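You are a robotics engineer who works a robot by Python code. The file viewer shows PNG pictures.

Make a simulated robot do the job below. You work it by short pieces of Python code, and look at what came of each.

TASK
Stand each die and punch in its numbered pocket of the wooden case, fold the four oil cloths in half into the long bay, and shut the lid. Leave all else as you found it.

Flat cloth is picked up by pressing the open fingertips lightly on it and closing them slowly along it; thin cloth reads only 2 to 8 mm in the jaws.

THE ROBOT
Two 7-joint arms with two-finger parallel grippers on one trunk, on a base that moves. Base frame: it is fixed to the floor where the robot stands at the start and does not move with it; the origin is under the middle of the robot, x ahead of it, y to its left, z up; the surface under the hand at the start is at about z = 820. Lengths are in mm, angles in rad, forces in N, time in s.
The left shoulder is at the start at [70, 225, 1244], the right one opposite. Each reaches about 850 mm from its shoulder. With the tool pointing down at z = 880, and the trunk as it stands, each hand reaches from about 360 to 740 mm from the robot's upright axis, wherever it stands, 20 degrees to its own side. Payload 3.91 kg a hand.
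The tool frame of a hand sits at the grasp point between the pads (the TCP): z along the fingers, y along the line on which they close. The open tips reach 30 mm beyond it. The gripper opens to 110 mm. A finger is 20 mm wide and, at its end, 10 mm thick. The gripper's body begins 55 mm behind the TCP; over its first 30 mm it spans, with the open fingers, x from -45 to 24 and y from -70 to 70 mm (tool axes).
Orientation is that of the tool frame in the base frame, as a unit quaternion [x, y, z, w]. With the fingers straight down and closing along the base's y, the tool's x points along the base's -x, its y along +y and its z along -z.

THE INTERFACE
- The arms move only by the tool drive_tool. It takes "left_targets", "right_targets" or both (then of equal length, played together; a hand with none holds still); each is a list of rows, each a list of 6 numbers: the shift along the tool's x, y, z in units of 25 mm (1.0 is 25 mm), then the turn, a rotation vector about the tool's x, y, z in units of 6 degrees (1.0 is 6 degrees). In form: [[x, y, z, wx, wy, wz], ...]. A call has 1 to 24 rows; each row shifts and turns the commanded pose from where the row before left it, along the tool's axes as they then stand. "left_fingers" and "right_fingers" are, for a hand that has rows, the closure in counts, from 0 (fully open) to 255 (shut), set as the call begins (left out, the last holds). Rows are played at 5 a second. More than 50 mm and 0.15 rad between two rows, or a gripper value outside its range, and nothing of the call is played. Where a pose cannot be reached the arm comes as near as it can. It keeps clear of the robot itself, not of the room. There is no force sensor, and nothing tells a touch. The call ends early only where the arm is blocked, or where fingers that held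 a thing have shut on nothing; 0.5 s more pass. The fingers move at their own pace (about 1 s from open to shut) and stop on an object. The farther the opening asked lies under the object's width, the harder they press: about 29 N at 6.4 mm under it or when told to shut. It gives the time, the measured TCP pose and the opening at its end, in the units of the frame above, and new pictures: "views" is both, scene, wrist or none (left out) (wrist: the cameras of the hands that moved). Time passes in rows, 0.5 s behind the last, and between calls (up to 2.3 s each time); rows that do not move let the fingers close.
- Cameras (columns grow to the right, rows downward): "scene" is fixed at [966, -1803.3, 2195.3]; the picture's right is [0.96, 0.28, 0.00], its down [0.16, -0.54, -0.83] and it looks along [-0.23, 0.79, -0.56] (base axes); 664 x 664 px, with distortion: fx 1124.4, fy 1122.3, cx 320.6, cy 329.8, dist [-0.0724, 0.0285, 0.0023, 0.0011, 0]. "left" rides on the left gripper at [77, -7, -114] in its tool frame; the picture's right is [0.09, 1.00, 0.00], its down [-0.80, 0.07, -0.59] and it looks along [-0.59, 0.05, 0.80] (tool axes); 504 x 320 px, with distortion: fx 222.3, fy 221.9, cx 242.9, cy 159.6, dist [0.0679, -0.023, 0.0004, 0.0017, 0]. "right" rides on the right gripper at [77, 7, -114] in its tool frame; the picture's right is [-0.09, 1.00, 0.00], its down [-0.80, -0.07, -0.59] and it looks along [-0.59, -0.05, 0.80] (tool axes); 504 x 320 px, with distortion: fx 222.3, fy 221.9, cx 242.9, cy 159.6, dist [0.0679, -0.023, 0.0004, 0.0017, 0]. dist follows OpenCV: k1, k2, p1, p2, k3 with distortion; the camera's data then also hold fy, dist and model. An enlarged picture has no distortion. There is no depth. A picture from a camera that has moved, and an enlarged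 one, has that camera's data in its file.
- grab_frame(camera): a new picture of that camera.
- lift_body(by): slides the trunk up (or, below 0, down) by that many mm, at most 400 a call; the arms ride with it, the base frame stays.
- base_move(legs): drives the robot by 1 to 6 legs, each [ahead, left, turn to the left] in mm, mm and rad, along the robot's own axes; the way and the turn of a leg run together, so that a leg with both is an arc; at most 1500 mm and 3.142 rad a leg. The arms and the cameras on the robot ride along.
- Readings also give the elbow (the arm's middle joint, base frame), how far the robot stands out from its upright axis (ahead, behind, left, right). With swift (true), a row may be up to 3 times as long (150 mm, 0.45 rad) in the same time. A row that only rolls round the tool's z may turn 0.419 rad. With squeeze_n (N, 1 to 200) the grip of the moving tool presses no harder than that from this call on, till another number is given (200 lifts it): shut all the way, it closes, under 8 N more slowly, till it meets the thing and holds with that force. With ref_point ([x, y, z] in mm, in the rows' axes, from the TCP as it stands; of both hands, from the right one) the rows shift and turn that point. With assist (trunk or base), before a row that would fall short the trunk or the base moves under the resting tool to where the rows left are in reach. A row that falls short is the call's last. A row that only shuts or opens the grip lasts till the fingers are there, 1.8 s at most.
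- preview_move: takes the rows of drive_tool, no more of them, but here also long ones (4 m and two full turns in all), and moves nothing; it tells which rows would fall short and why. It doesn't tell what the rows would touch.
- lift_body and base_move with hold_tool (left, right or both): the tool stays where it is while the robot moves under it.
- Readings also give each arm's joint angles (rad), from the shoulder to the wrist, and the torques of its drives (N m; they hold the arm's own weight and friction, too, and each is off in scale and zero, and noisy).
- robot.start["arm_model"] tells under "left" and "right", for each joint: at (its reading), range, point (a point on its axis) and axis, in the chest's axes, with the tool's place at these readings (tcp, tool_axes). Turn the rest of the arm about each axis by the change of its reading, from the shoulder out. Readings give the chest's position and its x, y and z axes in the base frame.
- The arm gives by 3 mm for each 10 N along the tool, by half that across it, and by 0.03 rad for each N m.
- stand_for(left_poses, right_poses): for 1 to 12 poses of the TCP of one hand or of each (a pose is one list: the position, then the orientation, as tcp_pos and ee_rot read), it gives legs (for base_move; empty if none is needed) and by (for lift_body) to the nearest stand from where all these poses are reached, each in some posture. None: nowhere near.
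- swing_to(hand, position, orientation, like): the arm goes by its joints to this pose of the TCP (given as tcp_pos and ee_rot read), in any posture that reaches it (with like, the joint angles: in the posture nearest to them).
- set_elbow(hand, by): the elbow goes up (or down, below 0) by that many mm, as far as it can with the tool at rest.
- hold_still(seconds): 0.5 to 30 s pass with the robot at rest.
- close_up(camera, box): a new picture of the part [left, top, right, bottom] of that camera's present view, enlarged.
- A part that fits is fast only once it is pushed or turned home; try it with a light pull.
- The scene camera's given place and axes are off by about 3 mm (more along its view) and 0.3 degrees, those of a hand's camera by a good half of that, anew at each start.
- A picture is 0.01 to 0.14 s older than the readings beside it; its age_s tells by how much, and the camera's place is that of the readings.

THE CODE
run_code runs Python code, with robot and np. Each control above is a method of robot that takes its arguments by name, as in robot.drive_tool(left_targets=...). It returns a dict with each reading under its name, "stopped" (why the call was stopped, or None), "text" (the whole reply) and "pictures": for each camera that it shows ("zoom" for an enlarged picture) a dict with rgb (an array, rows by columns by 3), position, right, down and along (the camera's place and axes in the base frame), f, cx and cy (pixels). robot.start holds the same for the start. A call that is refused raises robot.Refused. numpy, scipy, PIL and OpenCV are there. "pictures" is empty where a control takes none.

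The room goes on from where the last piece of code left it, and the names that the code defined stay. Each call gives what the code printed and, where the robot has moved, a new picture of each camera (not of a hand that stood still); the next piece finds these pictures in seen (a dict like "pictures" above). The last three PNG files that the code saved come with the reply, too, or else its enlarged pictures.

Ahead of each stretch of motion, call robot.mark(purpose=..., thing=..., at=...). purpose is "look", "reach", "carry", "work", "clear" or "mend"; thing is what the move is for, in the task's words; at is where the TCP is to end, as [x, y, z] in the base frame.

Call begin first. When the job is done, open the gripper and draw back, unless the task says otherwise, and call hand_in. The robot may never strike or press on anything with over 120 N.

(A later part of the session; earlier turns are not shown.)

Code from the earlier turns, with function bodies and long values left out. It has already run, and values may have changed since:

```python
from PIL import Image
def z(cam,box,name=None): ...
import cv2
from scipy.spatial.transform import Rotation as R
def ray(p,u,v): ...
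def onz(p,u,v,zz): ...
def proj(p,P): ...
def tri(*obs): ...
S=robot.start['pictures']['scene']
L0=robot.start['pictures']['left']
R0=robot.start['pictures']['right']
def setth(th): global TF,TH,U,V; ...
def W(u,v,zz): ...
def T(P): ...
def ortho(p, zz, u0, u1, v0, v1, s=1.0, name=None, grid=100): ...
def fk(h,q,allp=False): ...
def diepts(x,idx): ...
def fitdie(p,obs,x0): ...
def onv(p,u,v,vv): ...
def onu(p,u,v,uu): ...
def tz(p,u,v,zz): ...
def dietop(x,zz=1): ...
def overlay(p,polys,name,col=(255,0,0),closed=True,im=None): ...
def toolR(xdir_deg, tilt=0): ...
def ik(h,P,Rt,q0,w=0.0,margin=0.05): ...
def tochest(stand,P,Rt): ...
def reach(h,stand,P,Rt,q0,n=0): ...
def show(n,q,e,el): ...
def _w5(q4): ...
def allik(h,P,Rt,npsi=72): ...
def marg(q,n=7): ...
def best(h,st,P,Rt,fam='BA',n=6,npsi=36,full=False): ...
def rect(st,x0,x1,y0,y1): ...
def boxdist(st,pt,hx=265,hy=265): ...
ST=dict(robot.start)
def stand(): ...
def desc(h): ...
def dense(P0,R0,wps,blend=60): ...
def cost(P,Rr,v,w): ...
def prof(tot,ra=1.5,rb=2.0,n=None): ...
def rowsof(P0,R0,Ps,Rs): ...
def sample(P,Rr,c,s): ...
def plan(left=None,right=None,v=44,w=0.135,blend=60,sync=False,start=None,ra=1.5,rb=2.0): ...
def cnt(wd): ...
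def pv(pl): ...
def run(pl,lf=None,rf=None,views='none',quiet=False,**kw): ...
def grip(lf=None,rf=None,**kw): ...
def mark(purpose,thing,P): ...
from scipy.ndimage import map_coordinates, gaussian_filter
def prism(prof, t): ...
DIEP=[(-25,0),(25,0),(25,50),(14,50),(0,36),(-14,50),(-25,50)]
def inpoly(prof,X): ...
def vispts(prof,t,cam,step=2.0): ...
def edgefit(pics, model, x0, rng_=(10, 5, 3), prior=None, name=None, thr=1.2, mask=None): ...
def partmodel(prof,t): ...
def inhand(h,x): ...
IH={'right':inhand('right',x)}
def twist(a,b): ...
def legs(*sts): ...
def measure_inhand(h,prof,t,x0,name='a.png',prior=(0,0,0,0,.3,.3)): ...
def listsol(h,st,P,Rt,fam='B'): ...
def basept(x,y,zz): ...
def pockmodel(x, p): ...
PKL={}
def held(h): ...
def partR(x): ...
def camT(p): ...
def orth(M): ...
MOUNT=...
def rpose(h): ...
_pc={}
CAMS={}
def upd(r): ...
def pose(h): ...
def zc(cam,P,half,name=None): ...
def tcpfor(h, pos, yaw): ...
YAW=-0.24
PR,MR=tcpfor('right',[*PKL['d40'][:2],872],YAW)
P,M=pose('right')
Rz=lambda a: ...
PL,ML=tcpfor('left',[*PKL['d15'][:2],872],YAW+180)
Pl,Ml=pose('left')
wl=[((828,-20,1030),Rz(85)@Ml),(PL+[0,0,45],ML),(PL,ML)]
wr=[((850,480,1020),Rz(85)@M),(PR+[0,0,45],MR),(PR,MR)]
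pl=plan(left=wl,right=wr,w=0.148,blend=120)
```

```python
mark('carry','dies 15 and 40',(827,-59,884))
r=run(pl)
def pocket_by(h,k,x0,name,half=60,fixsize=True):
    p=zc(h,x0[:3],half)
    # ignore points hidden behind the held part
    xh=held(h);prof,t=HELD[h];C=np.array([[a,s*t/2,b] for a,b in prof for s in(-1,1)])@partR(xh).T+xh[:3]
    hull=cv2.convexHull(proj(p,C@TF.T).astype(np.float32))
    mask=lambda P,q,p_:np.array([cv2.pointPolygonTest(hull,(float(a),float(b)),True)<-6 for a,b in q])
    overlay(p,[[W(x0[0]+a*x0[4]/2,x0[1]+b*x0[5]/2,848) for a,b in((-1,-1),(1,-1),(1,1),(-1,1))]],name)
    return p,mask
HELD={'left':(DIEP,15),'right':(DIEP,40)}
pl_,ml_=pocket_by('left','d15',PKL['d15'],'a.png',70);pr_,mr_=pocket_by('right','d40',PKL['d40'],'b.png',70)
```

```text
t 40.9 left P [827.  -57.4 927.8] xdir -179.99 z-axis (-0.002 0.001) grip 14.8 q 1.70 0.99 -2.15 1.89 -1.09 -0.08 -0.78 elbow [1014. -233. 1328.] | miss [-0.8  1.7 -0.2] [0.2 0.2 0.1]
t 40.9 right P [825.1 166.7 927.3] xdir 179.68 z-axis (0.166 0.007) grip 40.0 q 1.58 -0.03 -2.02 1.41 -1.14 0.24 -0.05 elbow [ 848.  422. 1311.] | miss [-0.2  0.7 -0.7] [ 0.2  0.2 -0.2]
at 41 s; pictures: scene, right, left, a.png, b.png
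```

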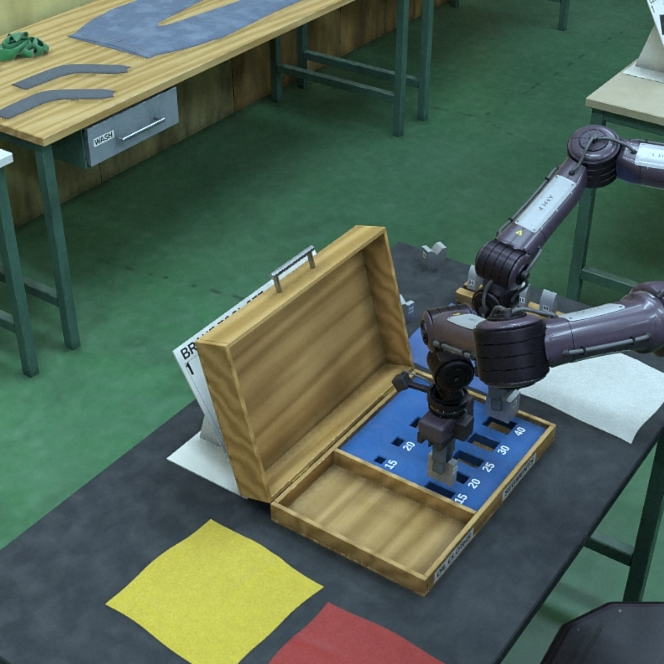

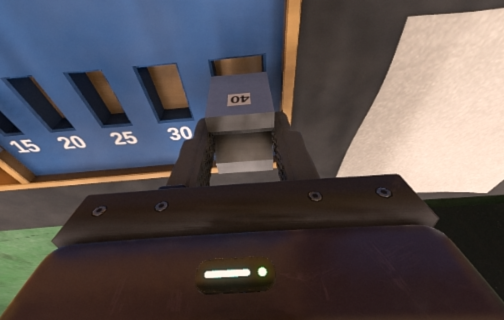

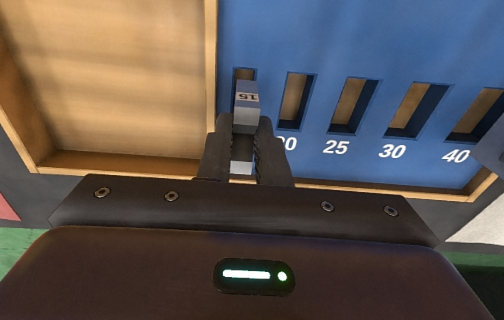

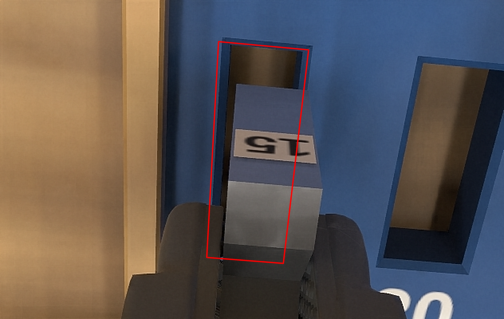

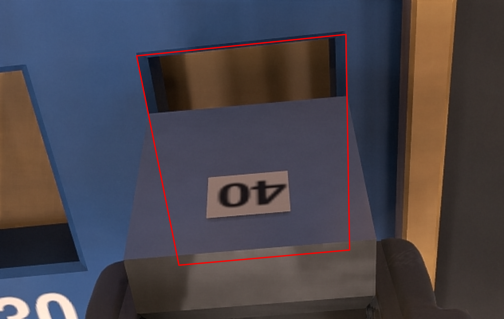

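```python
def pocket_fit(h,x0,name=None,half=60,rg=4):
    p=zc(h,x0[:3],half);x0=np.array(x0,float)
    P,Tn=pockmodel(x0,p)(x0)
    if HELD.get(h):
        xh=held(h);prof,t=HELD[h];C=np.array([[a,s*t/2,b] for a,b in prof for s in(-1,1)])@partR(xh).T+xh[:3]
        hulls=[cv2.convexHull(proj(p,C@TF.T).astype(np.float32))]
    else: hulls=[]
    Pt,Mt=pose(h);gw=ST[h+'_grip_width']/2
    for s in(-1,1):
        F=np.array([[a,s*(gw+b),c] for a in(-10,10) for b in(0,13) for c in(-50,30)])@Mt.T+Pt;hulls.append(cv2.convexHull(proj(p,F@TF.T).astype(np.float32)))
    q=proj(p,P@TF.T);ok=np.array([all(cv2.pointPolygonTest(H,(float(a),float(b)),True)<-10 for H in hulls) for a,b in q]);P=P[ok];Tn=Tn[ok]
    im=np.log(gaussian_filter(p['rgb'].astype(float),(1,1,0))+12)
    gx=np.gradient(im,axis=1);gy=np.gradient(im,axis=0)
    q=proj(p,P@TF.T);t=proj(p,(P+Tn)@TF.T)-q;t/=np.linalg.norm(t,axis=1)[:,None];n=np.c_[-t[:,1],t[:,0]]
    def sc(du,dv):
        q=proj(p,(P+[du,dv,0])@TF.T);c=[q[:,1],q[:,0]]
        g=np.stack([map_coordinates(gx[...,k],c,order=1)*n[:,0]+map_coordinates(gy[...,k],c,order=1)*n[:,1] for k in range(3)],1)
        return np.sqrt(np.linalg.norm(g,axis=1))
    ds=np.arange(-rg,rg+.01,0.1);isu=np.abs(Tn[:,1])>0.5
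    su=np.array([sc(d,0)[isu].mean() for d in ds]);sv=np.array([sc(0,d)[~isu].mean() for d in ds]);du=ds[su.argmax()];dv=ds[sv.argmax()]
    x=x0.copy();x[:2]+=[du,dv]
    if name:
        im=cv2.resize(np.ascontiguousarray(p['rgb']),None,fx=1.5,fy=1.5,interpolation=cv2.INTER_CUBIC)
        for a in proj(p,(P+[du,dv,0])@TF.T): cv2.circle(im,tuple(np.round((a*1.5+0.25)*16).astype(int).tolist()),14,(255,0,0),-1,cv2.LINE_AA,4)
        Image.fromarray(im).save(name)
    print(h,'pocket',x[:2],'shift %.1f %.1f'%(du,dv),'pts',isu.sum(),(~isu).sum());return x
xl=pocket_fit('left',PKL['d15'],'a.png');xr=pocket_fit('right',PKL['d40'],'b.png')
for h,t in(('left',15),('right',40)):
    x=measure_inhand(h,DIEP,t,held(h),name=None,prior=(0,0,0,0,.05,.05))
```

```text
left pocket [826.3 -56.6] shift -1.0 2.5 pts 28 21
right pocket [828.6 165.7] shift 0.4 -0.1 pts 14 5
left part [826.3 -57.3 871.7 179.9  -0.2  -0.2] 0.17 152 in hand [ 0.6  0.1 56.1]
right part [827.8 166.6 871.3  -0.4   0.2   0.2] 0.02 231 in hand [ 6.6 -0.5 55.7]
at 41 s; pictures: a.png, b.png
```

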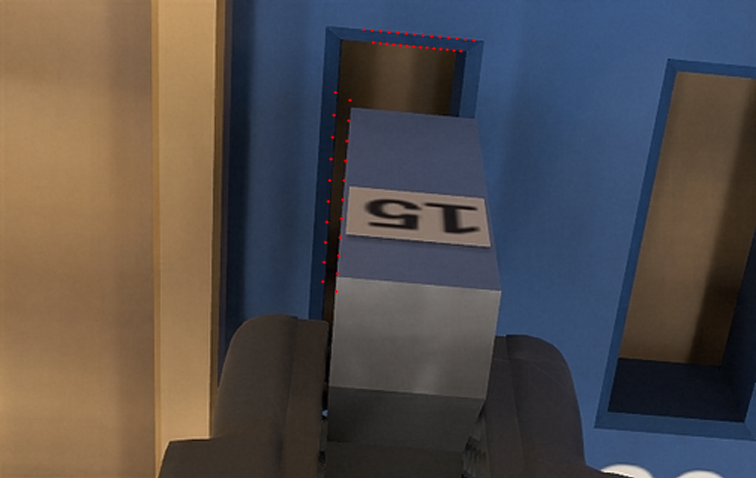

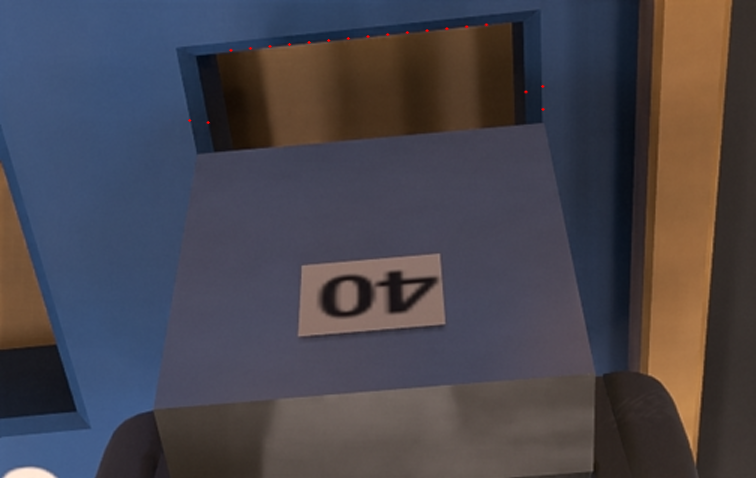

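```python
def pockmodel(x,p):
    S_=np.array([(lev,ax,sg,s) for lev in(0,1) for ax in(0,1) for sg in(-1,1) for s in np.linspace(-0.93,0.93,40)])
    def f(y):
        lev,ax,sg,s=S_.T;hu=y[4]/2-lev*y[6];hv=y[5]/2-lev*y[6]
        P=np.c_[np.where(ax==0,sg,s)*hu,np.where(ax==0,s,sg)*hv,-lev*y[6]];Tn=np.c_[ax,1-ax,0*ax];M=partR(y[:4])
        return P@M.T+y[:3],Tn@M.T
    return f
xl=pocket_fit('left',PKL['d15'],'a.png',rg=3);xr=pocket_fit('right',PKL['d40'],'b.png',rg=3)
p=zc('left',PKL['d15'][:3],60);a=tz(p,326/1.5,27/1.5,848);b=tz(p,484/1.5,40/1.5,848);print(a,b,(a+b)/2+[28,0,0])
p=zc('right',PKL['d40'][:3],60);a=tz(p,177/1.5,47/1.5,848);b=tz(p,540/1.5,10/1.5,848);print(a,b,(a+b)/2+[28,0,0])
```

```text
left pocket [826.3 -58.4] shift -1.0 0.7 pts 80 65
right pocket [827.5 165.7] shift -0.7 -0.1 pts 80 31
[798.5 -68.6 848. ] [798.3 -47.8 848. ] [826.4 -58.2 848. ]
[799.6 143.2 848. ] [799.7 188.7 848. ] [827.7 165.9 848. ]
at 41 s; pictures: a.png, b.png
```

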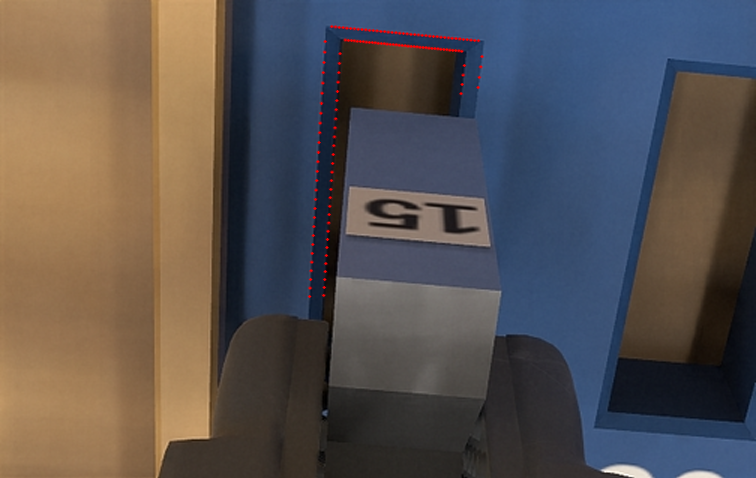

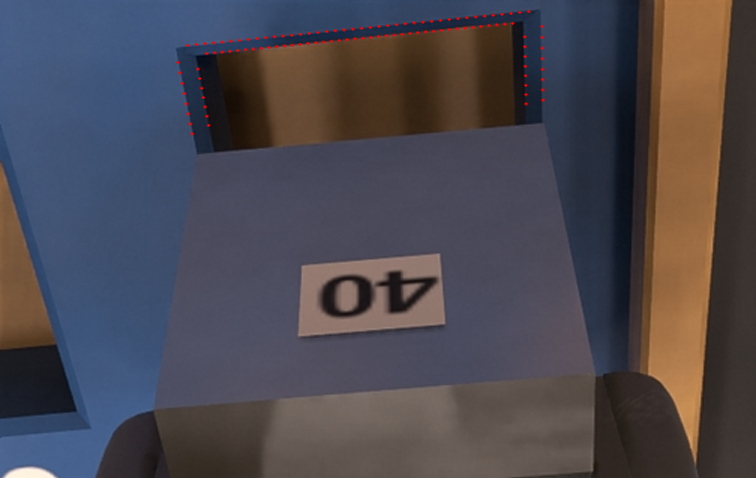

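```python
print('wall inner',tz(p,634/1.5,200/1.5,848))
a,ML=tcpfor('left',[*xl[:2],857],YAW+180);b,MR=tcpfor('right',[*xr[:2],857],YAW)
dn=np.array([0,0,-28.6])
pl=plan(left=[(a,ML,0),(a+dn,ML)],right=[(b,MR,0),(b+dn,MR)],v=9)
r=run(pl)
old=dict(IH)
for h,t,nm in(('left',15,'a.png'),('right',40,'b.png')):
    x=measure_inhand(h,DIEP,t,held(h),name=nm,prior=(0,0,0,0,.05,.05));print('change',IH[h][0]-old[h][0])
```

```text
wall inner [826.1 201.1 848. ]
t 42.6 left P [827.3 -59.4 884.3] xdir 179.93 z-axis (0.001 0.001) grip 14.8 q 1.56 0.95 -2.12 1.80 -1.02 -0.13 -0.83 elbow [1006. -227. 1302.] | miss [ 0.5 -1.1 -0.2] [0.2 0.  0.1]
t 42.6 right P [825.  165.5 884.3] xdir -179.90 z-axis (0.171 0.008) grip 40.0 q 1.51 -0.07 -2.09 1.31 -1.07 0.23 -0.09 elbow [ 852.  409. 1287.] | miss [ 0.4 -0.4 -0. ] [ 0.1 -0.1  0.2]
left part [826.6 -59.3 828.3 179.8  -0.2  -0.1] 0.18 146 in hand [ 0.8  0.1 56. ]
change [ 0.2  0.  -0.1]
right part [828.  165.5 828.5  -0.    0.2  -0.1] 0.09 205 in hand [ 6.6 -0.5 55.6]
change [ 0.1  0.  -0.1]
at 43 s; pictures: scene, right, left, a.png, b.png
```

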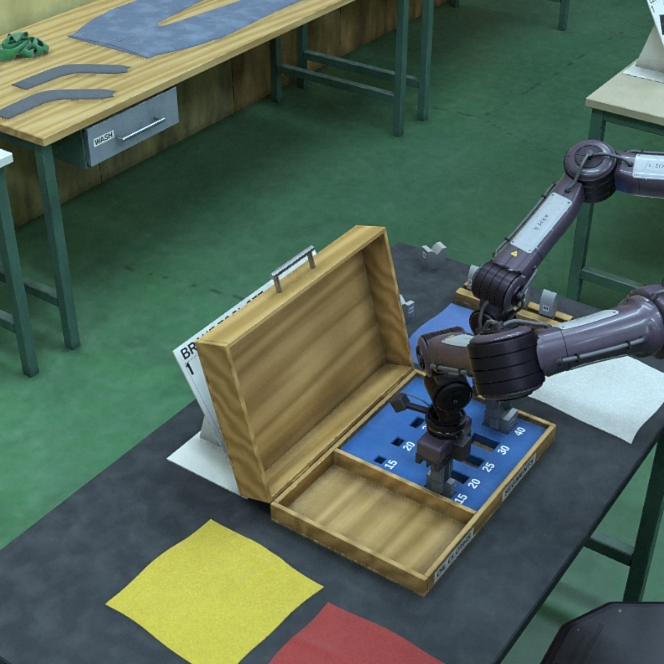

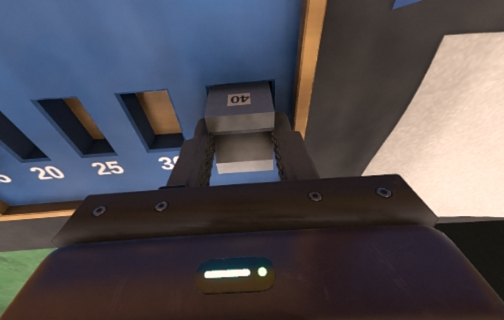

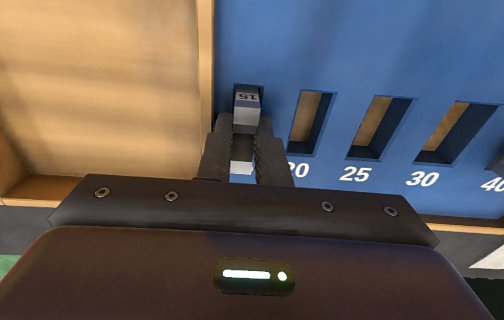

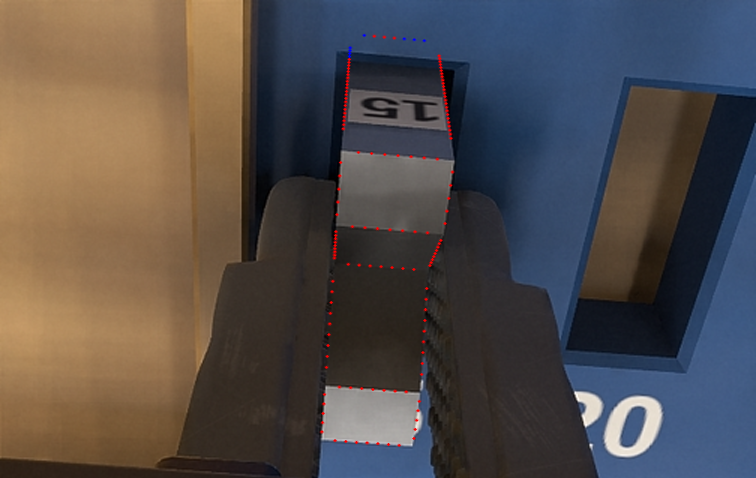

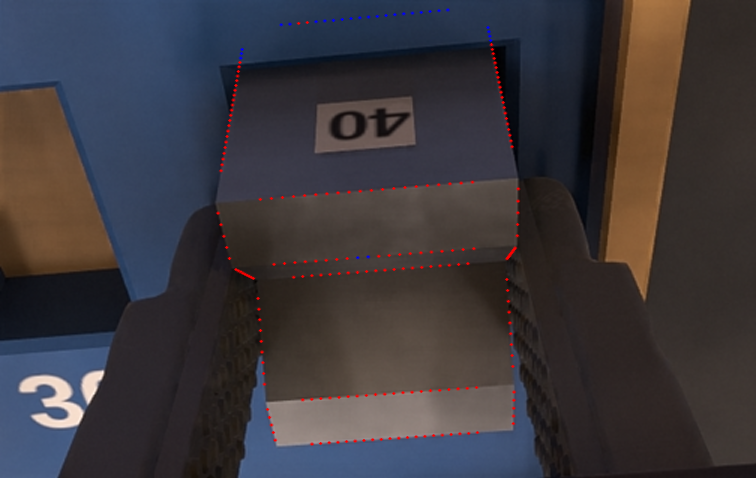

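```python
Pl,Ml=pose('left');Pr,Mr=pose('right');G=toolR(202.8);g=np.array([945.5,646.8,876])
wl=[(Pl+[0,0,70],Ml,35),((925,-190,1010),Ml)]
wr=[(Pr+[0,0,80],Mr,45),((850,450,965),toolR(192,4)),(g+[0,0,85],G,40),(g+[0,0,55],G)]
pl=plan(left=wl,right=wr,blend=120);r=pv(pl)
if 'every row is in reach' in r['text']:
    mark('clear','dies 15 and 40',Pr+[0,0,80]);grip(lf=22,rf=46);HELD={}
    mark('reach','die 25',g);r=run(plan(left=wl,right=wr,blend=120))
    zz_=zc('right',(945.5,646.8,845),70)
    x,e,n=edgefit([zz_],partmodel(DIEP,25),[945.5,646.8,820,22.8],rng_=(14,8,4,3),name='a.png');print(x,e,n)
```

```text
rows 16 | every row is in reach
grip L 21.8 R 45.9 None
t 47.9 left P [ 924.1 -189.1 1011.6] xdir 179.94 z-axis (0.003 0.001) grip 21.8 q 1.86 1.63 -1.99 2.07 -1.47 -0.08 -1.20 elbow [1195. -280. 1308.] | miss [-0.9  0.9  1.6] [ 0.  -0.1  0. ]
t 47.9 right P [946.5 646.5 928.7] xdir -157.56 z-axis (-0.001 -0.002) grip 45.9 q 1.56 1.82 -2.05 2.17 -1.15 -0.26 -1.60 elbow [1183.  767. 1308.] | miss [ 1.  -0.3 -2.3] [-0.1  0.1 -0.4]
[945.1 645.4 819.8  22.9] 0.23991819631840847 177
at 48 s; pictures: scene, right, left, a.png
```

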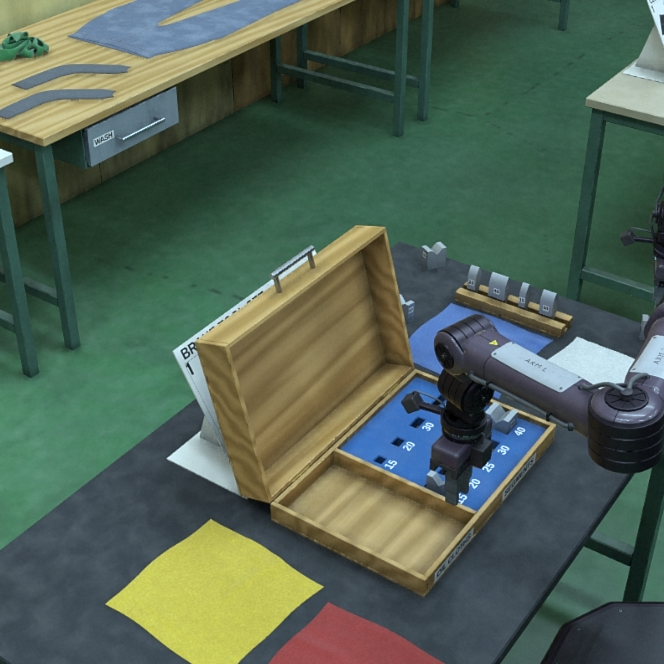

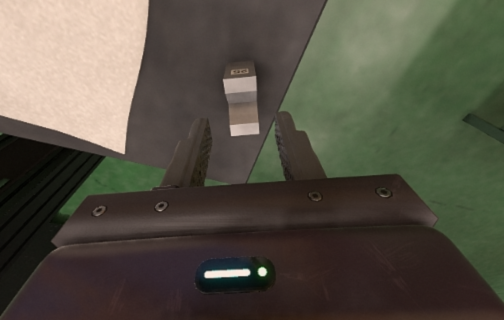

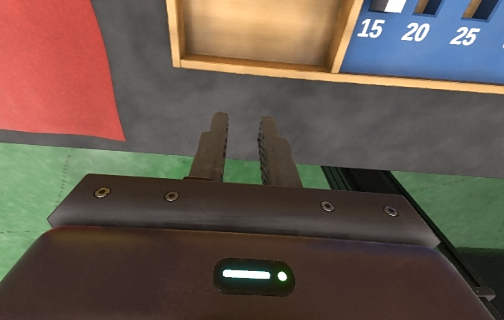

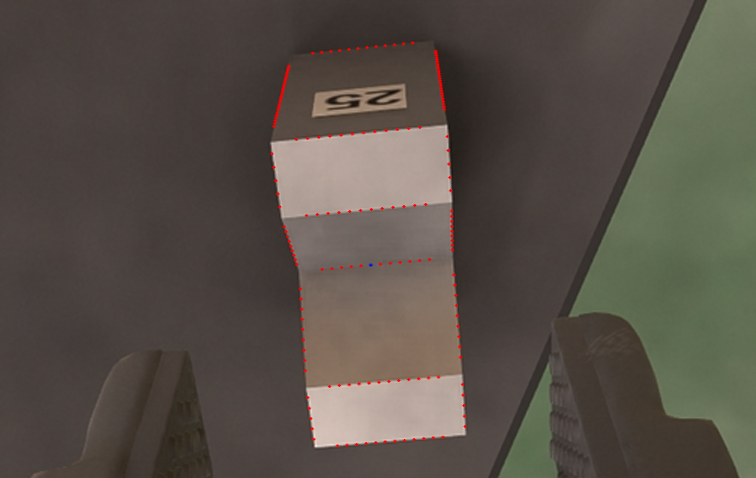

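```python
def okp(pl): 
    r=pv(pl);return 'every row is in reach' in r['text']
def pick(h,x,G,dz,prof,t,name='c.png'):
    g=np.array([x[0],x[1],x[2]+dz])
    r=run(plan(**{h:[(g,G)]},v=30));grip(**{h[0]+'f':0});HELD[h]=(prof,t)
    return measure_inhand(h,prof,t,list(x[:4])+[0,0],name=name)
G=toolR(202.9);x=pick('right',np.r_[x[:2],820,x[3]],G,56,DIEP,25)
P,M=pose('right');PR,MR=tcpfor('right',[*PKL['d25'][:2],872],YAW)
pl=plan(right=[(P+[0,0,85],M,50),((850,450,965),toolR(192)),(PR+[0,0,45],MR,35),(PR,MR)],blend=120)
if abs(ST['right_grip_width']-25)<2 and okp(pl):
    mark('carry','die 25',PR-[0,0,44]);r=run(pl)
    xr=pocket_fit('right',PKL['d25'],'a.png',rg=3);x=measure_inhand('right',DIEP,25,held('right'),name='b.png',prior=(0,0,0,0,.05,.05))
```

```text
t 49.1 right P [944.8 645.5 875.4] xdir -157.06 z-axis (-0.000 -0.002) grip 45.9 q 1.46 1.69 -2.16 2.06 -0.92 -0.29 -1.64 elbow [1146.  770. 1307.] | miss [-0.3  0.1 -0.6] [-0.1  0.   0. ]
grip L 21.8 R 24.8 None
right part [945.1 645.5 819.6  22.8  -0.2   0.1] 0.22 183 in hand [ 0.2 -0.3 55.8]
rows 19 | right hand would fall short: row 17, 18, 19 (row 17: the arm would meet the robot's body; short by 8.0 mm and 0.0 rad; no clear posture reaches the last pose from here; it does with the base 71.0 mm ahead and 71.0 to the left; it does with the tool turned by [-0.244, 0.087, 0.0] rad about the base axes; with assist the robot looks for a place from which the rows are in reach)
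at 50 s; pictures: scene, right, c.png
```

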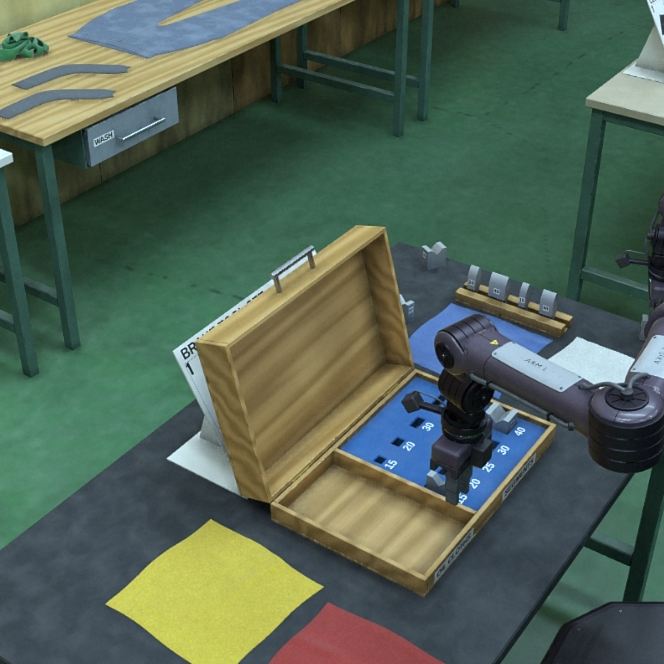

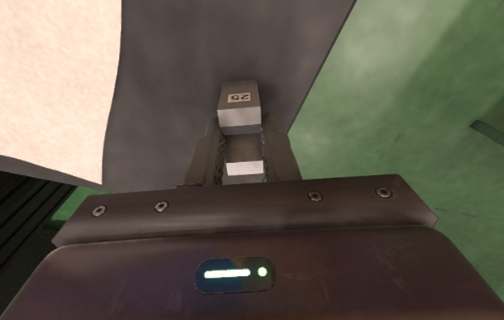

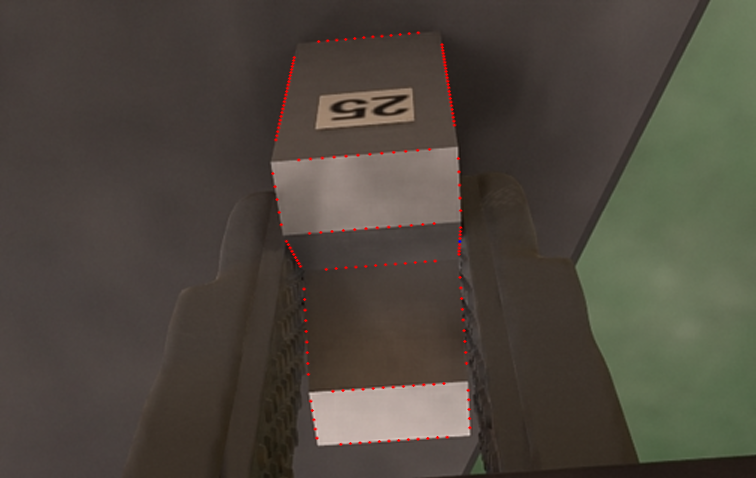

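```python
SB=np.array([1150,333,218.])
def via_stand(P,M,sb):
    # pose now that becomes (P,M) once the base has moved to stand sb
    a=stand();Q=Rz(a[2]-sb[2]);return Q@(np.array(P,float)-[sb[0],sb[1],0])+[a[0],a[1],0],Q@M
Pv,Mv=via_stand(PR+[0,0,42],MR,SB);print(Pv)
pl=plan(right=[(P+[0,0,90],M,50),((860,450,970),toolR(178)),(Pv,Mv)],blend=120)
if okp(pl):
    mark('carry','die 25',PR-[0,0,44]);r=run(pl)
    r=upd(robot.base_move(legs=legs(SB)));print(r['stopped'],r.get('cut short'),stand());print(desc('left'));print(desc('right'))
    pl=plan(right=[(PR,MR)],v=30)
    if okp(pl):
        r=run(pl);xr=pocket_fit('right',PKL['d25'],'a.png',rg=3);x=measure_inhand('right',DIEP,25,held('right'),name='b.png',prior=(0,0,0,0,.05,.05))
```

```text
[798.7 184.5 969.8]
rows 15 | every row is in reach
t 54.2 right P [801.3 182.8 970.5] xdir 146.03 z-axis (0.000 -0.003) grip 24.8 q 1.64 0.08 -1.92 1.55 -1.23 0.07 0.56 elbow [ 845.  454. 1330.] | miss [ 2.5 -1.7  0.7] [-0.1  0.1  0.2]
None None [1153.   332.2 -142.  1316.9]
left P [1143.8 -200.4 1011.3] xdir -146.13 z-axis (0.001 0.002) grip 21.8 q 1.87 1.64 -2.00 2.08 -1.47 -0.08 -1.20 elbow [1419. -123. 1309.]
right P [833.9  41.7 971.2] xdir 179.96 z-axis (0.001 -0.002) grip 24.8 q 1.64 0.09 -1.91 1.56 -1.23 0.07 0.56 elbow [ 718.  291. 1330.]
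rows 4 | every row is in reach
t 58.0 right P [828.   42.6 927.6] xdir 179.96 z-axis (0.001 -0.002) grip 24.8 q 1.56 0.07 -1.97 1.49 -1.16 0.01 0.52 elbow [ 721.  287. 1305.] | miss [ 0.2  0.1 -0.2] [-0.2  0.1  0.1]
right pocket [827.5  42.4] shift -0.2 0.2 pts 80 24
right part [828.1  41.9 867.1   0.   -0.5  -0.2] 0.20 181 in hand [-0.  -0.6 60.5]
at 58 s; pictures: scene, right, left, a.png, b.png
```

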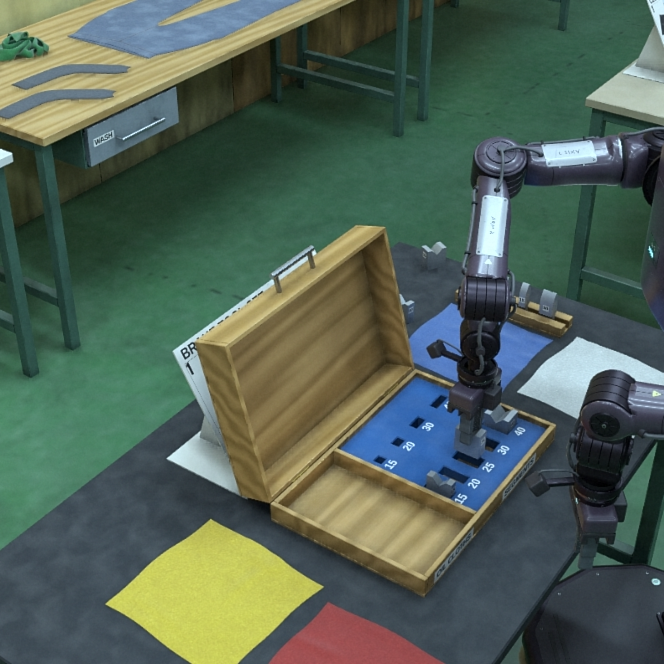

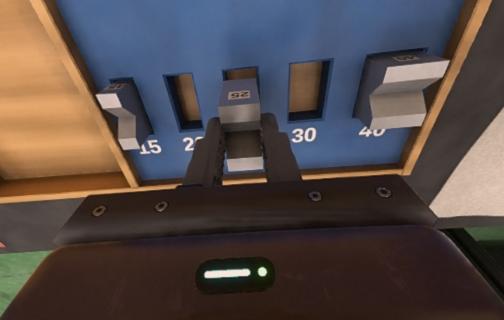

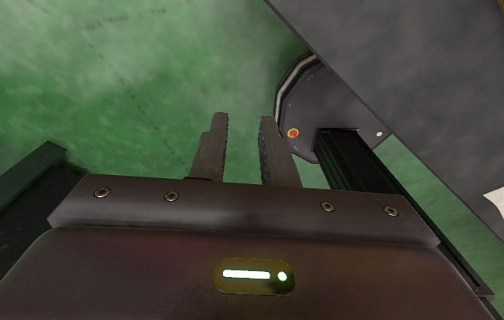

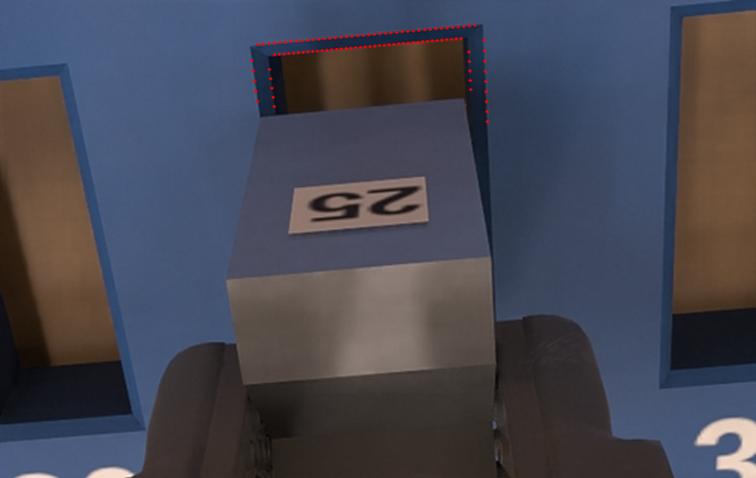

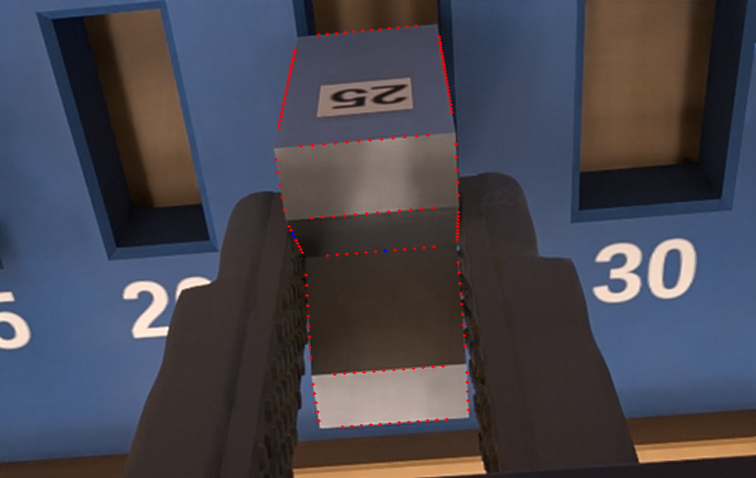

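```python
def insert(h,xp,yaw,prof,t,zb=828.4,name='a.png'):
    b,MR=tcpfor(h,[*xp[:2],856],yaw)
    r=run(plan(**{h:[(b,MR,0),(b+[0,0,zb-856],MR)]},v=9));old=IH[h]
    x=measure_inhand(h,prof,t,held(h),name=name,prior=(0,0,0,0,.05,.05));print('change',IH[h][0]-old[0]);return x
x=insert('right',xr,YAW,DIEP,25)
# next: die 20
D20=np.array([466,402.5,820,-12.7]);G=toolR(167.3);g=D20[:3]+[0,0,54]
Pr,Mr=pose('right')
wr=[(Pr+[0,0,85],Mr,45),((640,330,970),toolR(173)),(g+[0,0,90],G,45),(g+[0,0,57],G)]
okp(plan(right=wr,blend=120))
G30=toolR(240.4);g30=np.array([405,639,874.])
okp(plan(right=[(Pr+[0,0,85],Mr,45),((640,380,975),toolR(205)),(g30+[0,0,80],G30,45),(g30,G30)],blend=120))
```

```text
t 59.6 right P [827.5  42.7 888.5] xdir 179.49 z-axis (-0.003 0.008) grip 24.8 q 1.48 0.03 -2.02 1.40 -1.12 -0.02 0.48 elbow [ 730.  280. 1282.] | miss [-0.1  0.2 -0.3] [ 0.1  0.1 -0.2]
right part [827.2  42.7 828.3  -0.4   0.2   0.1] 0.20 175 in hand [ 0.1 -0.5 60.3]
change [ 0.1  0.1 -0.2]
rows 16 | every row is in reach
rows 22 | every row is in reach
at 60 s; pictures: scene, right, a.png
```

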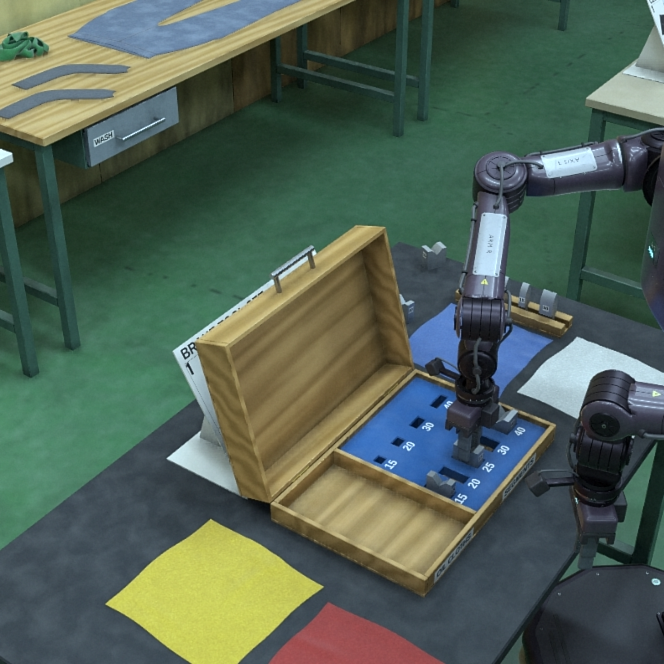

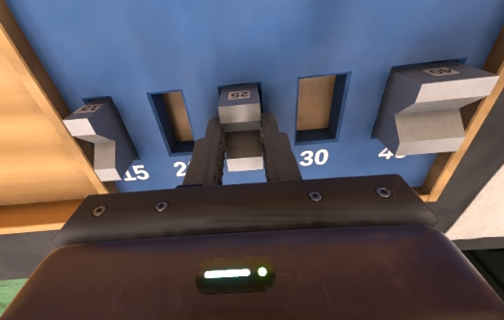

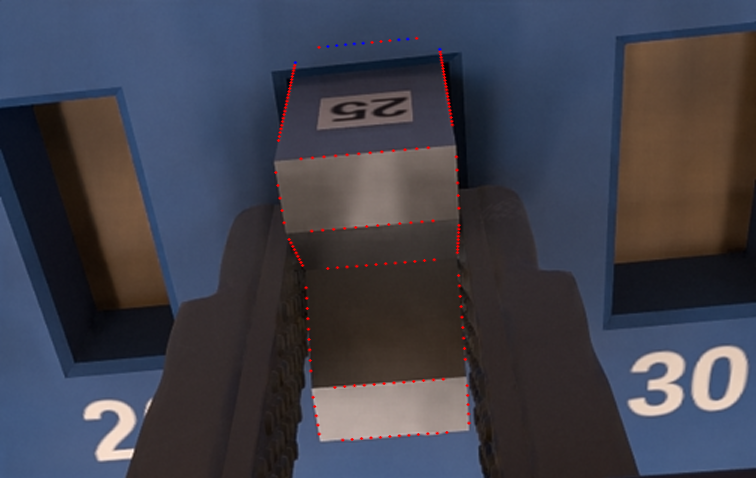

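```python
def boxpts(x0,x1,y0,y1,z0,z1,n=4): return np.array([[a,b,c] for a in np.linspace(x0,x1,n) for b in np.linspace(y0,y1,n) for c in np.linspace(z0,z1,n)])
HAND=np.r_[boxpts(-45,30,-70,70,-135,-55),boxpts(55,112,-30,30,-150,-95),boxpts(-10,10,-40,40,-55,30),np.array([[60*np.cos(a),60*np.sin(a),c] for a in np.linspace(0,6.28,12) for c in(-150,-190,-240)])]
HU,HZ=614.0,860.0;LIDA=105.5
def lidclear(P,M,ang=None):
    a=np.radians(LIDA if ang is None else ang);X=HAND@M.T+P
    s=(X[:,0]-HU)*np.cos(a)+(X[:,2]-HZ)*np.sin(a);t=-(X[:,0]-HU)*np.sin(a)+(X[:,2]-HZ)*np.cos(a)
    d=np.c_[np.abs(s-155)-155,np.abs(t-35)-35,np.abs(X[:,1]+31.5)-240]
    return (np.linalg.norm(np.maximum(d,0),axis=1)+np.minimum(d.max(1),0)).min()
def okp(pl):
    r=pv(pl);c={h:round(min(lidclear(P,M) for P,M in zip(x['P'],x['R']))) for h,x in pl.items()};print('lid clearance',c)
    return 'every row is in reach' in r['text'] and min(c.values())>12
wr=[(Pr+[0,0,85],Mr,45),((720,330,970),toolR(173)),(g+[0,0,90],G,45),(g+[0,0,57],G)]
if okp(plan(right=wr,blend=120)):
    mark('clear','die 25',Pr+[0,0,85]);grip(rf=42);HELD={}
    mark('reach','die 20',g);r=run(plan(right=wr,blend=120))
    zz_=zc('right',D20[:3]+[0,0,25],70)
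    x,e,n=edgefit([zz_],partmodel(DIEP,20),D20,rng_=(16,10,5,3),name='a.png');print(x,e,n)
```

```text
rows 17 | every row is in reach
lid clearance {'right': 75}
grip L 21.8 R 41.9 None
t 64.8 right P [464.9 402.5 930.4] xdir 167.55 z-axis (0.004 0.003) grip 41.9 q 1.66 1.03 -2.17 1.23 -1.09 0.21 -0.45 elbow [ 673.  562. 1321.] | miss [-1.1 -0.  -0.6] [ 0.2 -0.2  0.3]
[464.5 402.6 819.1 -12.4] 0.24194708367628143 166
at 65 s; pictures: scene, right, a.png
```

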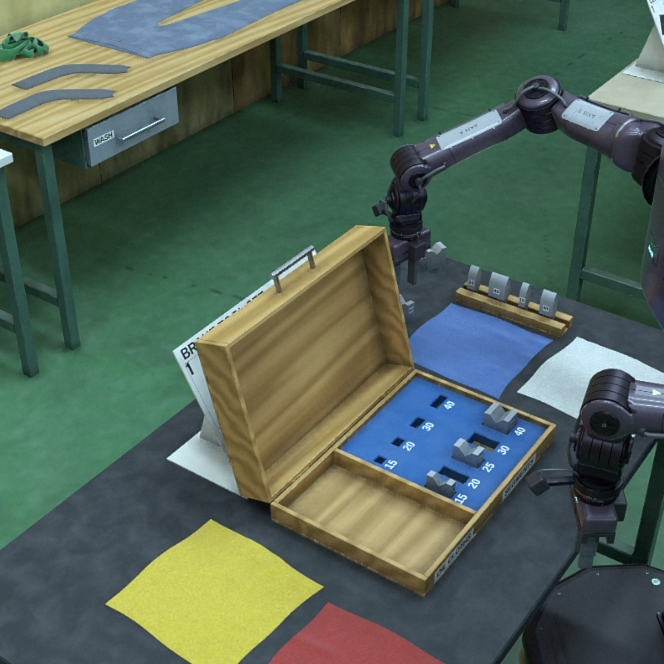

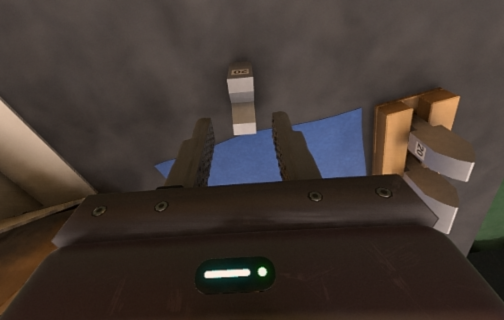

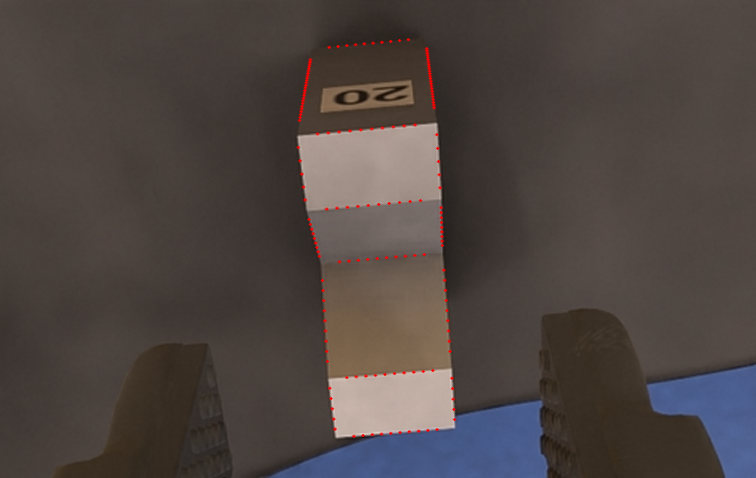

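```python
G=toolR(180+x[3]);x=pick('right',x,G,54,DIEP,20)
P,M=pose('right');PR,MR=tcpfor('right',[*PKL['d20'][:2],872],YAW)
pl=plan(right=[(P+[0,0,90],M,50),((740,320,972),toolR(174)),(PR+[0,0,45],MR,35),(PR,MR)],blend=120,ra=3,v=42)
if abs(ST['right_grip_width']-20)<2 and okp(pl):
    mark('carry','die 20',PR-[0,0,44]);r=run(pl)
    x=measure_inhand('right',DIEP,20,held('right'),name='b.png',prior=(0,0,0,0,.05,.05));xr=pocket_fit('right',PKL['d20'],'a.png',rg=3)
```

```text
t 66.0 right P [464.6 402.3 872.7] xdir 167.60 z-axis (-0.001 -0.001) grip 41.9 q 1.50 0.96 -2.16 1.12 -0.95 0.23 -0.44 elbow [ 669.  544. 1293.] | miss [ 0.1 -0.3 -0.4] [-0.  0. -0.]
grip L 21.8 R 20.0 None
right part [464.4 402.8 819.  -12.6  -0.    0.1] 0.15 167 in hand [ 0.7 -0.4 53.9]
rows 20 | every row is in reach
lid clearance {'right': 81}
t 72.2 right P [826.7 -11.  926.1] xdir 179.84 z-axis (0.001 -0.003) grip 20.0 q 1.55 -0.10 -2.00 1.22 -1.15 0.12 0.45 elbow [ 756.  249. 1303.] | miss [-1.4 -0.4  0.2] [-0.2  0.  -0. ]
right part [826.  -11.4 872.3  -0.1  -0.2   0. ] 0.22 172 in hand [ 0.8 -0.3 53.8]
right pocket [827.3 -10.5] shift -0.2 0.4 pts 80 31
at 72 s; pictures: scene, right, c.png, b.png, a.png
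```

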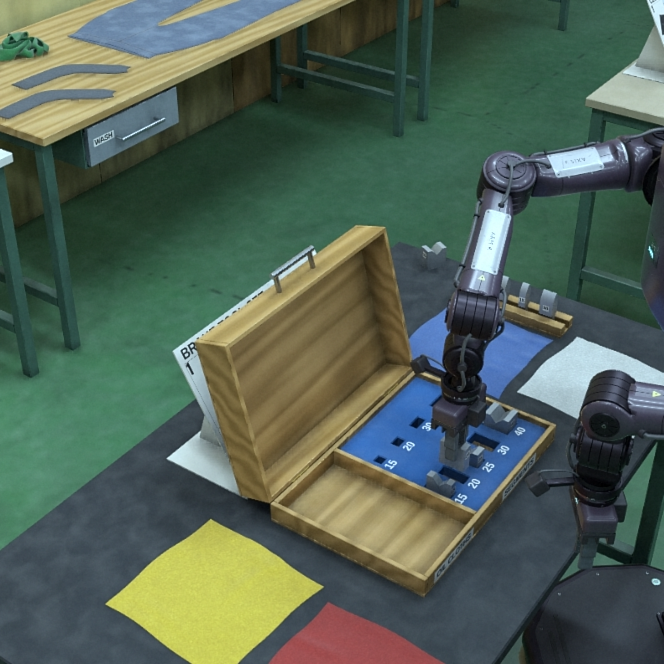

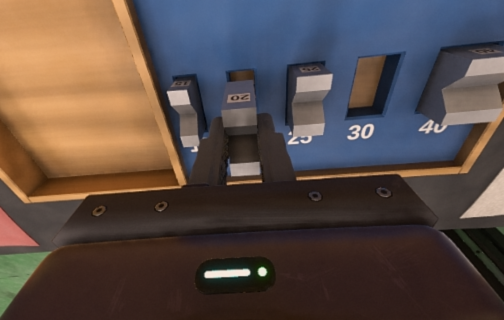

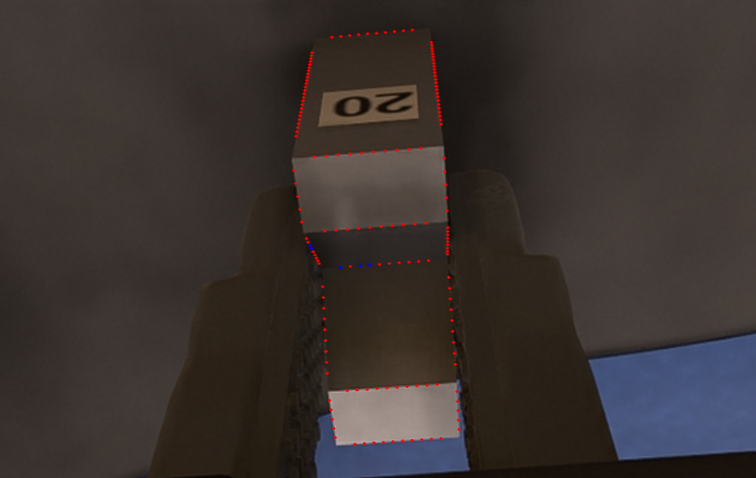

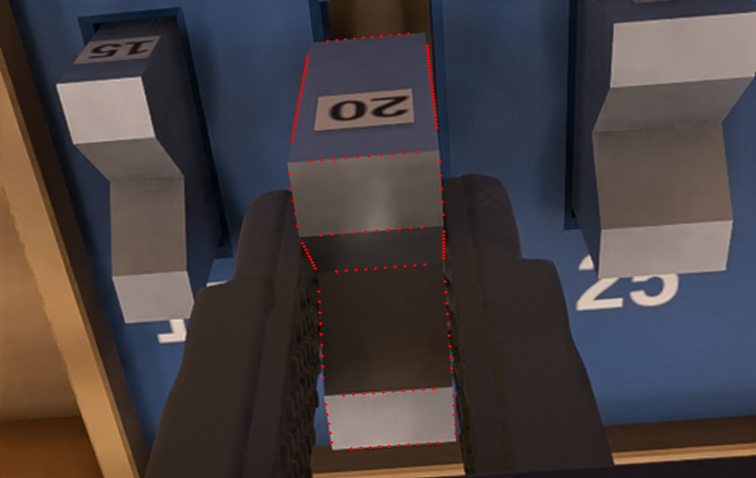

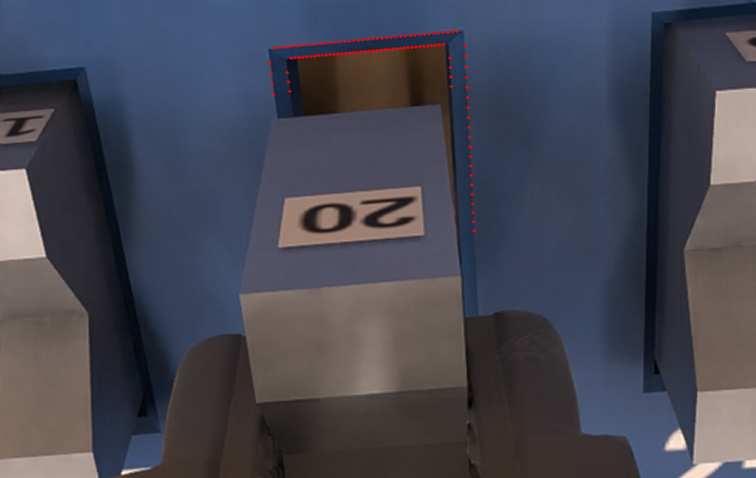

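```python
x=insert('right',xr,YAW,DIEP,20,name='b.png')
Pr,Mr=pose('right');D30=np.array([404,639,819,60.4]);G=toolR(240.4);g=D30[:3]+[0,0,54]
wr=[(Pr+[0,0,88],Mr,45),((740,320,972),toolR(195)),((480,450,968),toolR(222)),(g+[0,0,85],G,40),(g+[0,0,57],G)]
if x[2]<829.5 and okp(plan(right=wr,blend=120)):
    mark('clear','die 20',Pr+[0,0,85]);grip(rf=42);HELD={}
    mark('reach','die 30',g);r=run(plan(right=wr,blend=120),rf=46)
    zz_=zc('right',D30[:3]+[0,0,25],70)
    x,e,n=edgefit([zz_],partmodel(DIEP,30),D30,rng_=(16,10,5,3),name='a.png');print(x,e,n)
```

```text
t 73.9 right P [828.3 -10.5 882.1] xdir 179.87 z-axis (0.001 -0.003) grip 20.0 q 1.46 -0.14 -2.05 1.12 -1.09 0.09 0.41 elbow [ 766.  244. 1276.] | miss [ 0.4 -0.2 -0.1] [-0.2  0.1  0.1]
right part [827.3 -11.  828.5  -0.   -0.2   0.3] 0.19 160 in hand [ 1.1 -0.3 53.6]
change [ 0.3 -0.  -0.2]
rows 23 | every row is in reach
lid clearance {'right': 71}
grip L 21.8 R 41.9 None
t 80.5 right P [406.9 640.6 932.4] xdir -119.76 z-axis (-0.002 0.000) grip 45.9 q 1.49 1.14 -2.21 0.62 -1.07 0.54 -2.33 elbow [ 687.  595. 1294.] | miss [2.9 1.6 2.4] [ 0.   0.1 -0.2]
[405.2 640.2 819.3  60.6] 0.21828458978156556 196
at 80 s; pictures: scene, right, b.png, a.png
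```

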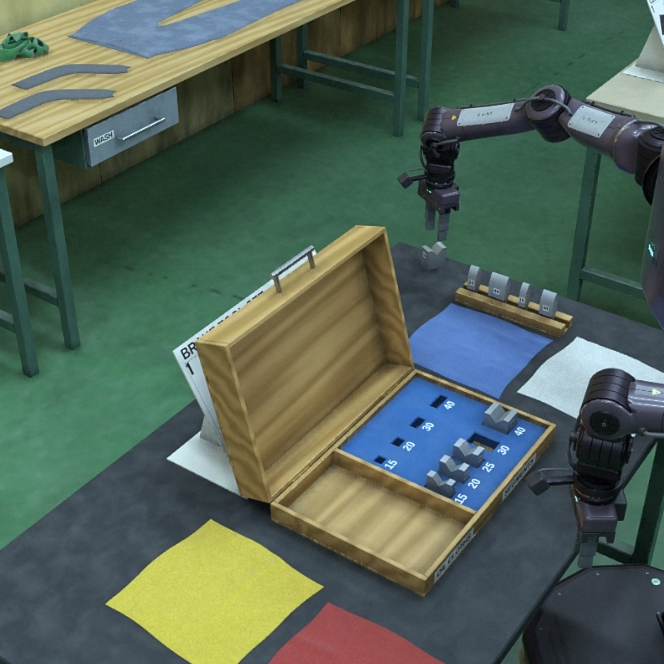

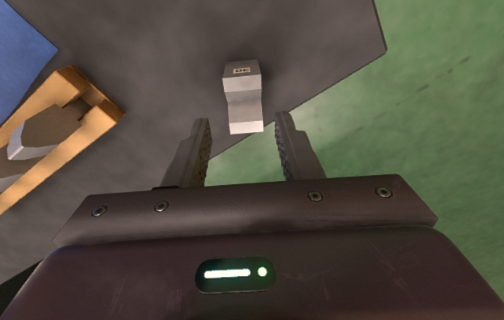

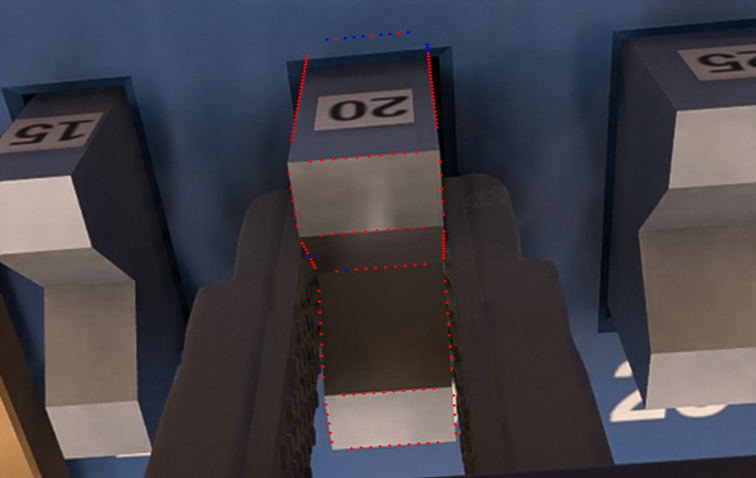

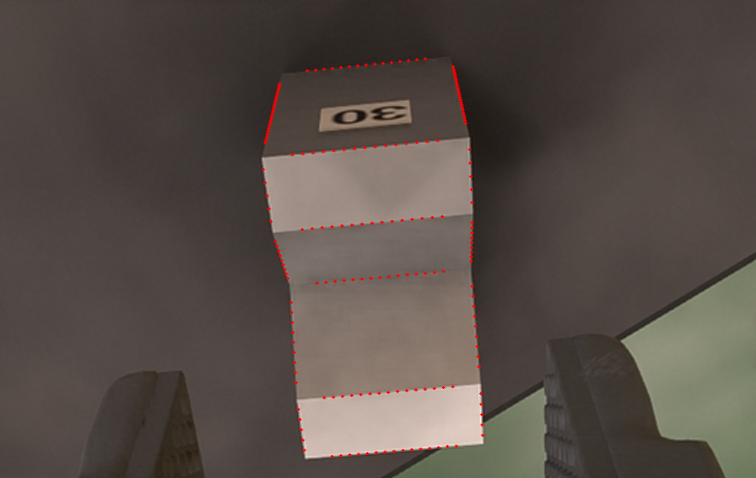

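```python
G=toolR(180+x[3]);x=pick('right',x,G,54,DIEP,30)
P,M=pose('right');PR,MR=tcpfor('right',[*PKL['d30'][:2],872],YAW)
pl=plan(right=[(P+[0,0,80],M,45),((480,440,968),toolR(220)),((740,320,972),toolR(195)),(PR+[0,0,45],MR,35),(PR,MR)],blend=120,ra=3,v=42)
if abs(ST['right_grip_width']-30)<2 and okp(pl):
    mark('carry','die 30',PR-[0,0,44]);r=run(pl)
    x=measure_inhand('right',DIEP,30,held('right'),name='b.png',prior=(0,0,0,0,.05,.05));xr=pocket_fit('right',PKL['d30'],'a.png',rg=3)
```

```text
t 81.6 right P [405.2 640.  872.7] xdir -119.31 z-axis (0.002 0.000) grip 45.9 q 1.21 0.98 -2.19 0.38 -0.90 0.71 -2.24 elbow [ 682.  558. 1242.] | miss [ 0.  -0.2 -0.6] [ 0.  -0.1  0.1]
grip L 21.8 R 29.9 None
right part [405.3 640.4 819.2  60.6   0.   -0. ] 0.10 194 in hand [-0.7 -0.4 53.6]
rows 22 | every row is in reach
lid clearance {'right': 71}
t 88.6 right P [825.3  99.8 927.3] xdir 179.64 z-axis (0.001 0.001) grip 29.9 q 1.53 0.25 -1.94 1.71 -1.20 -0.09 0.55 elbow [ 693.  333. 1298.] | miss [-1.8 -0.8  1.6] [-0.1  0.1 -0.2]
right part [826.   99.4 873.6  -0.5  -0.1   0.2] 0.07 197 in hand [-0.7 -0.4 53.6]
right pocket [827.6 100.6] shift -0.3 0.3 pts 80 20
at 89 s; pictures: scene, right, c.png, b.png, a.png
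```

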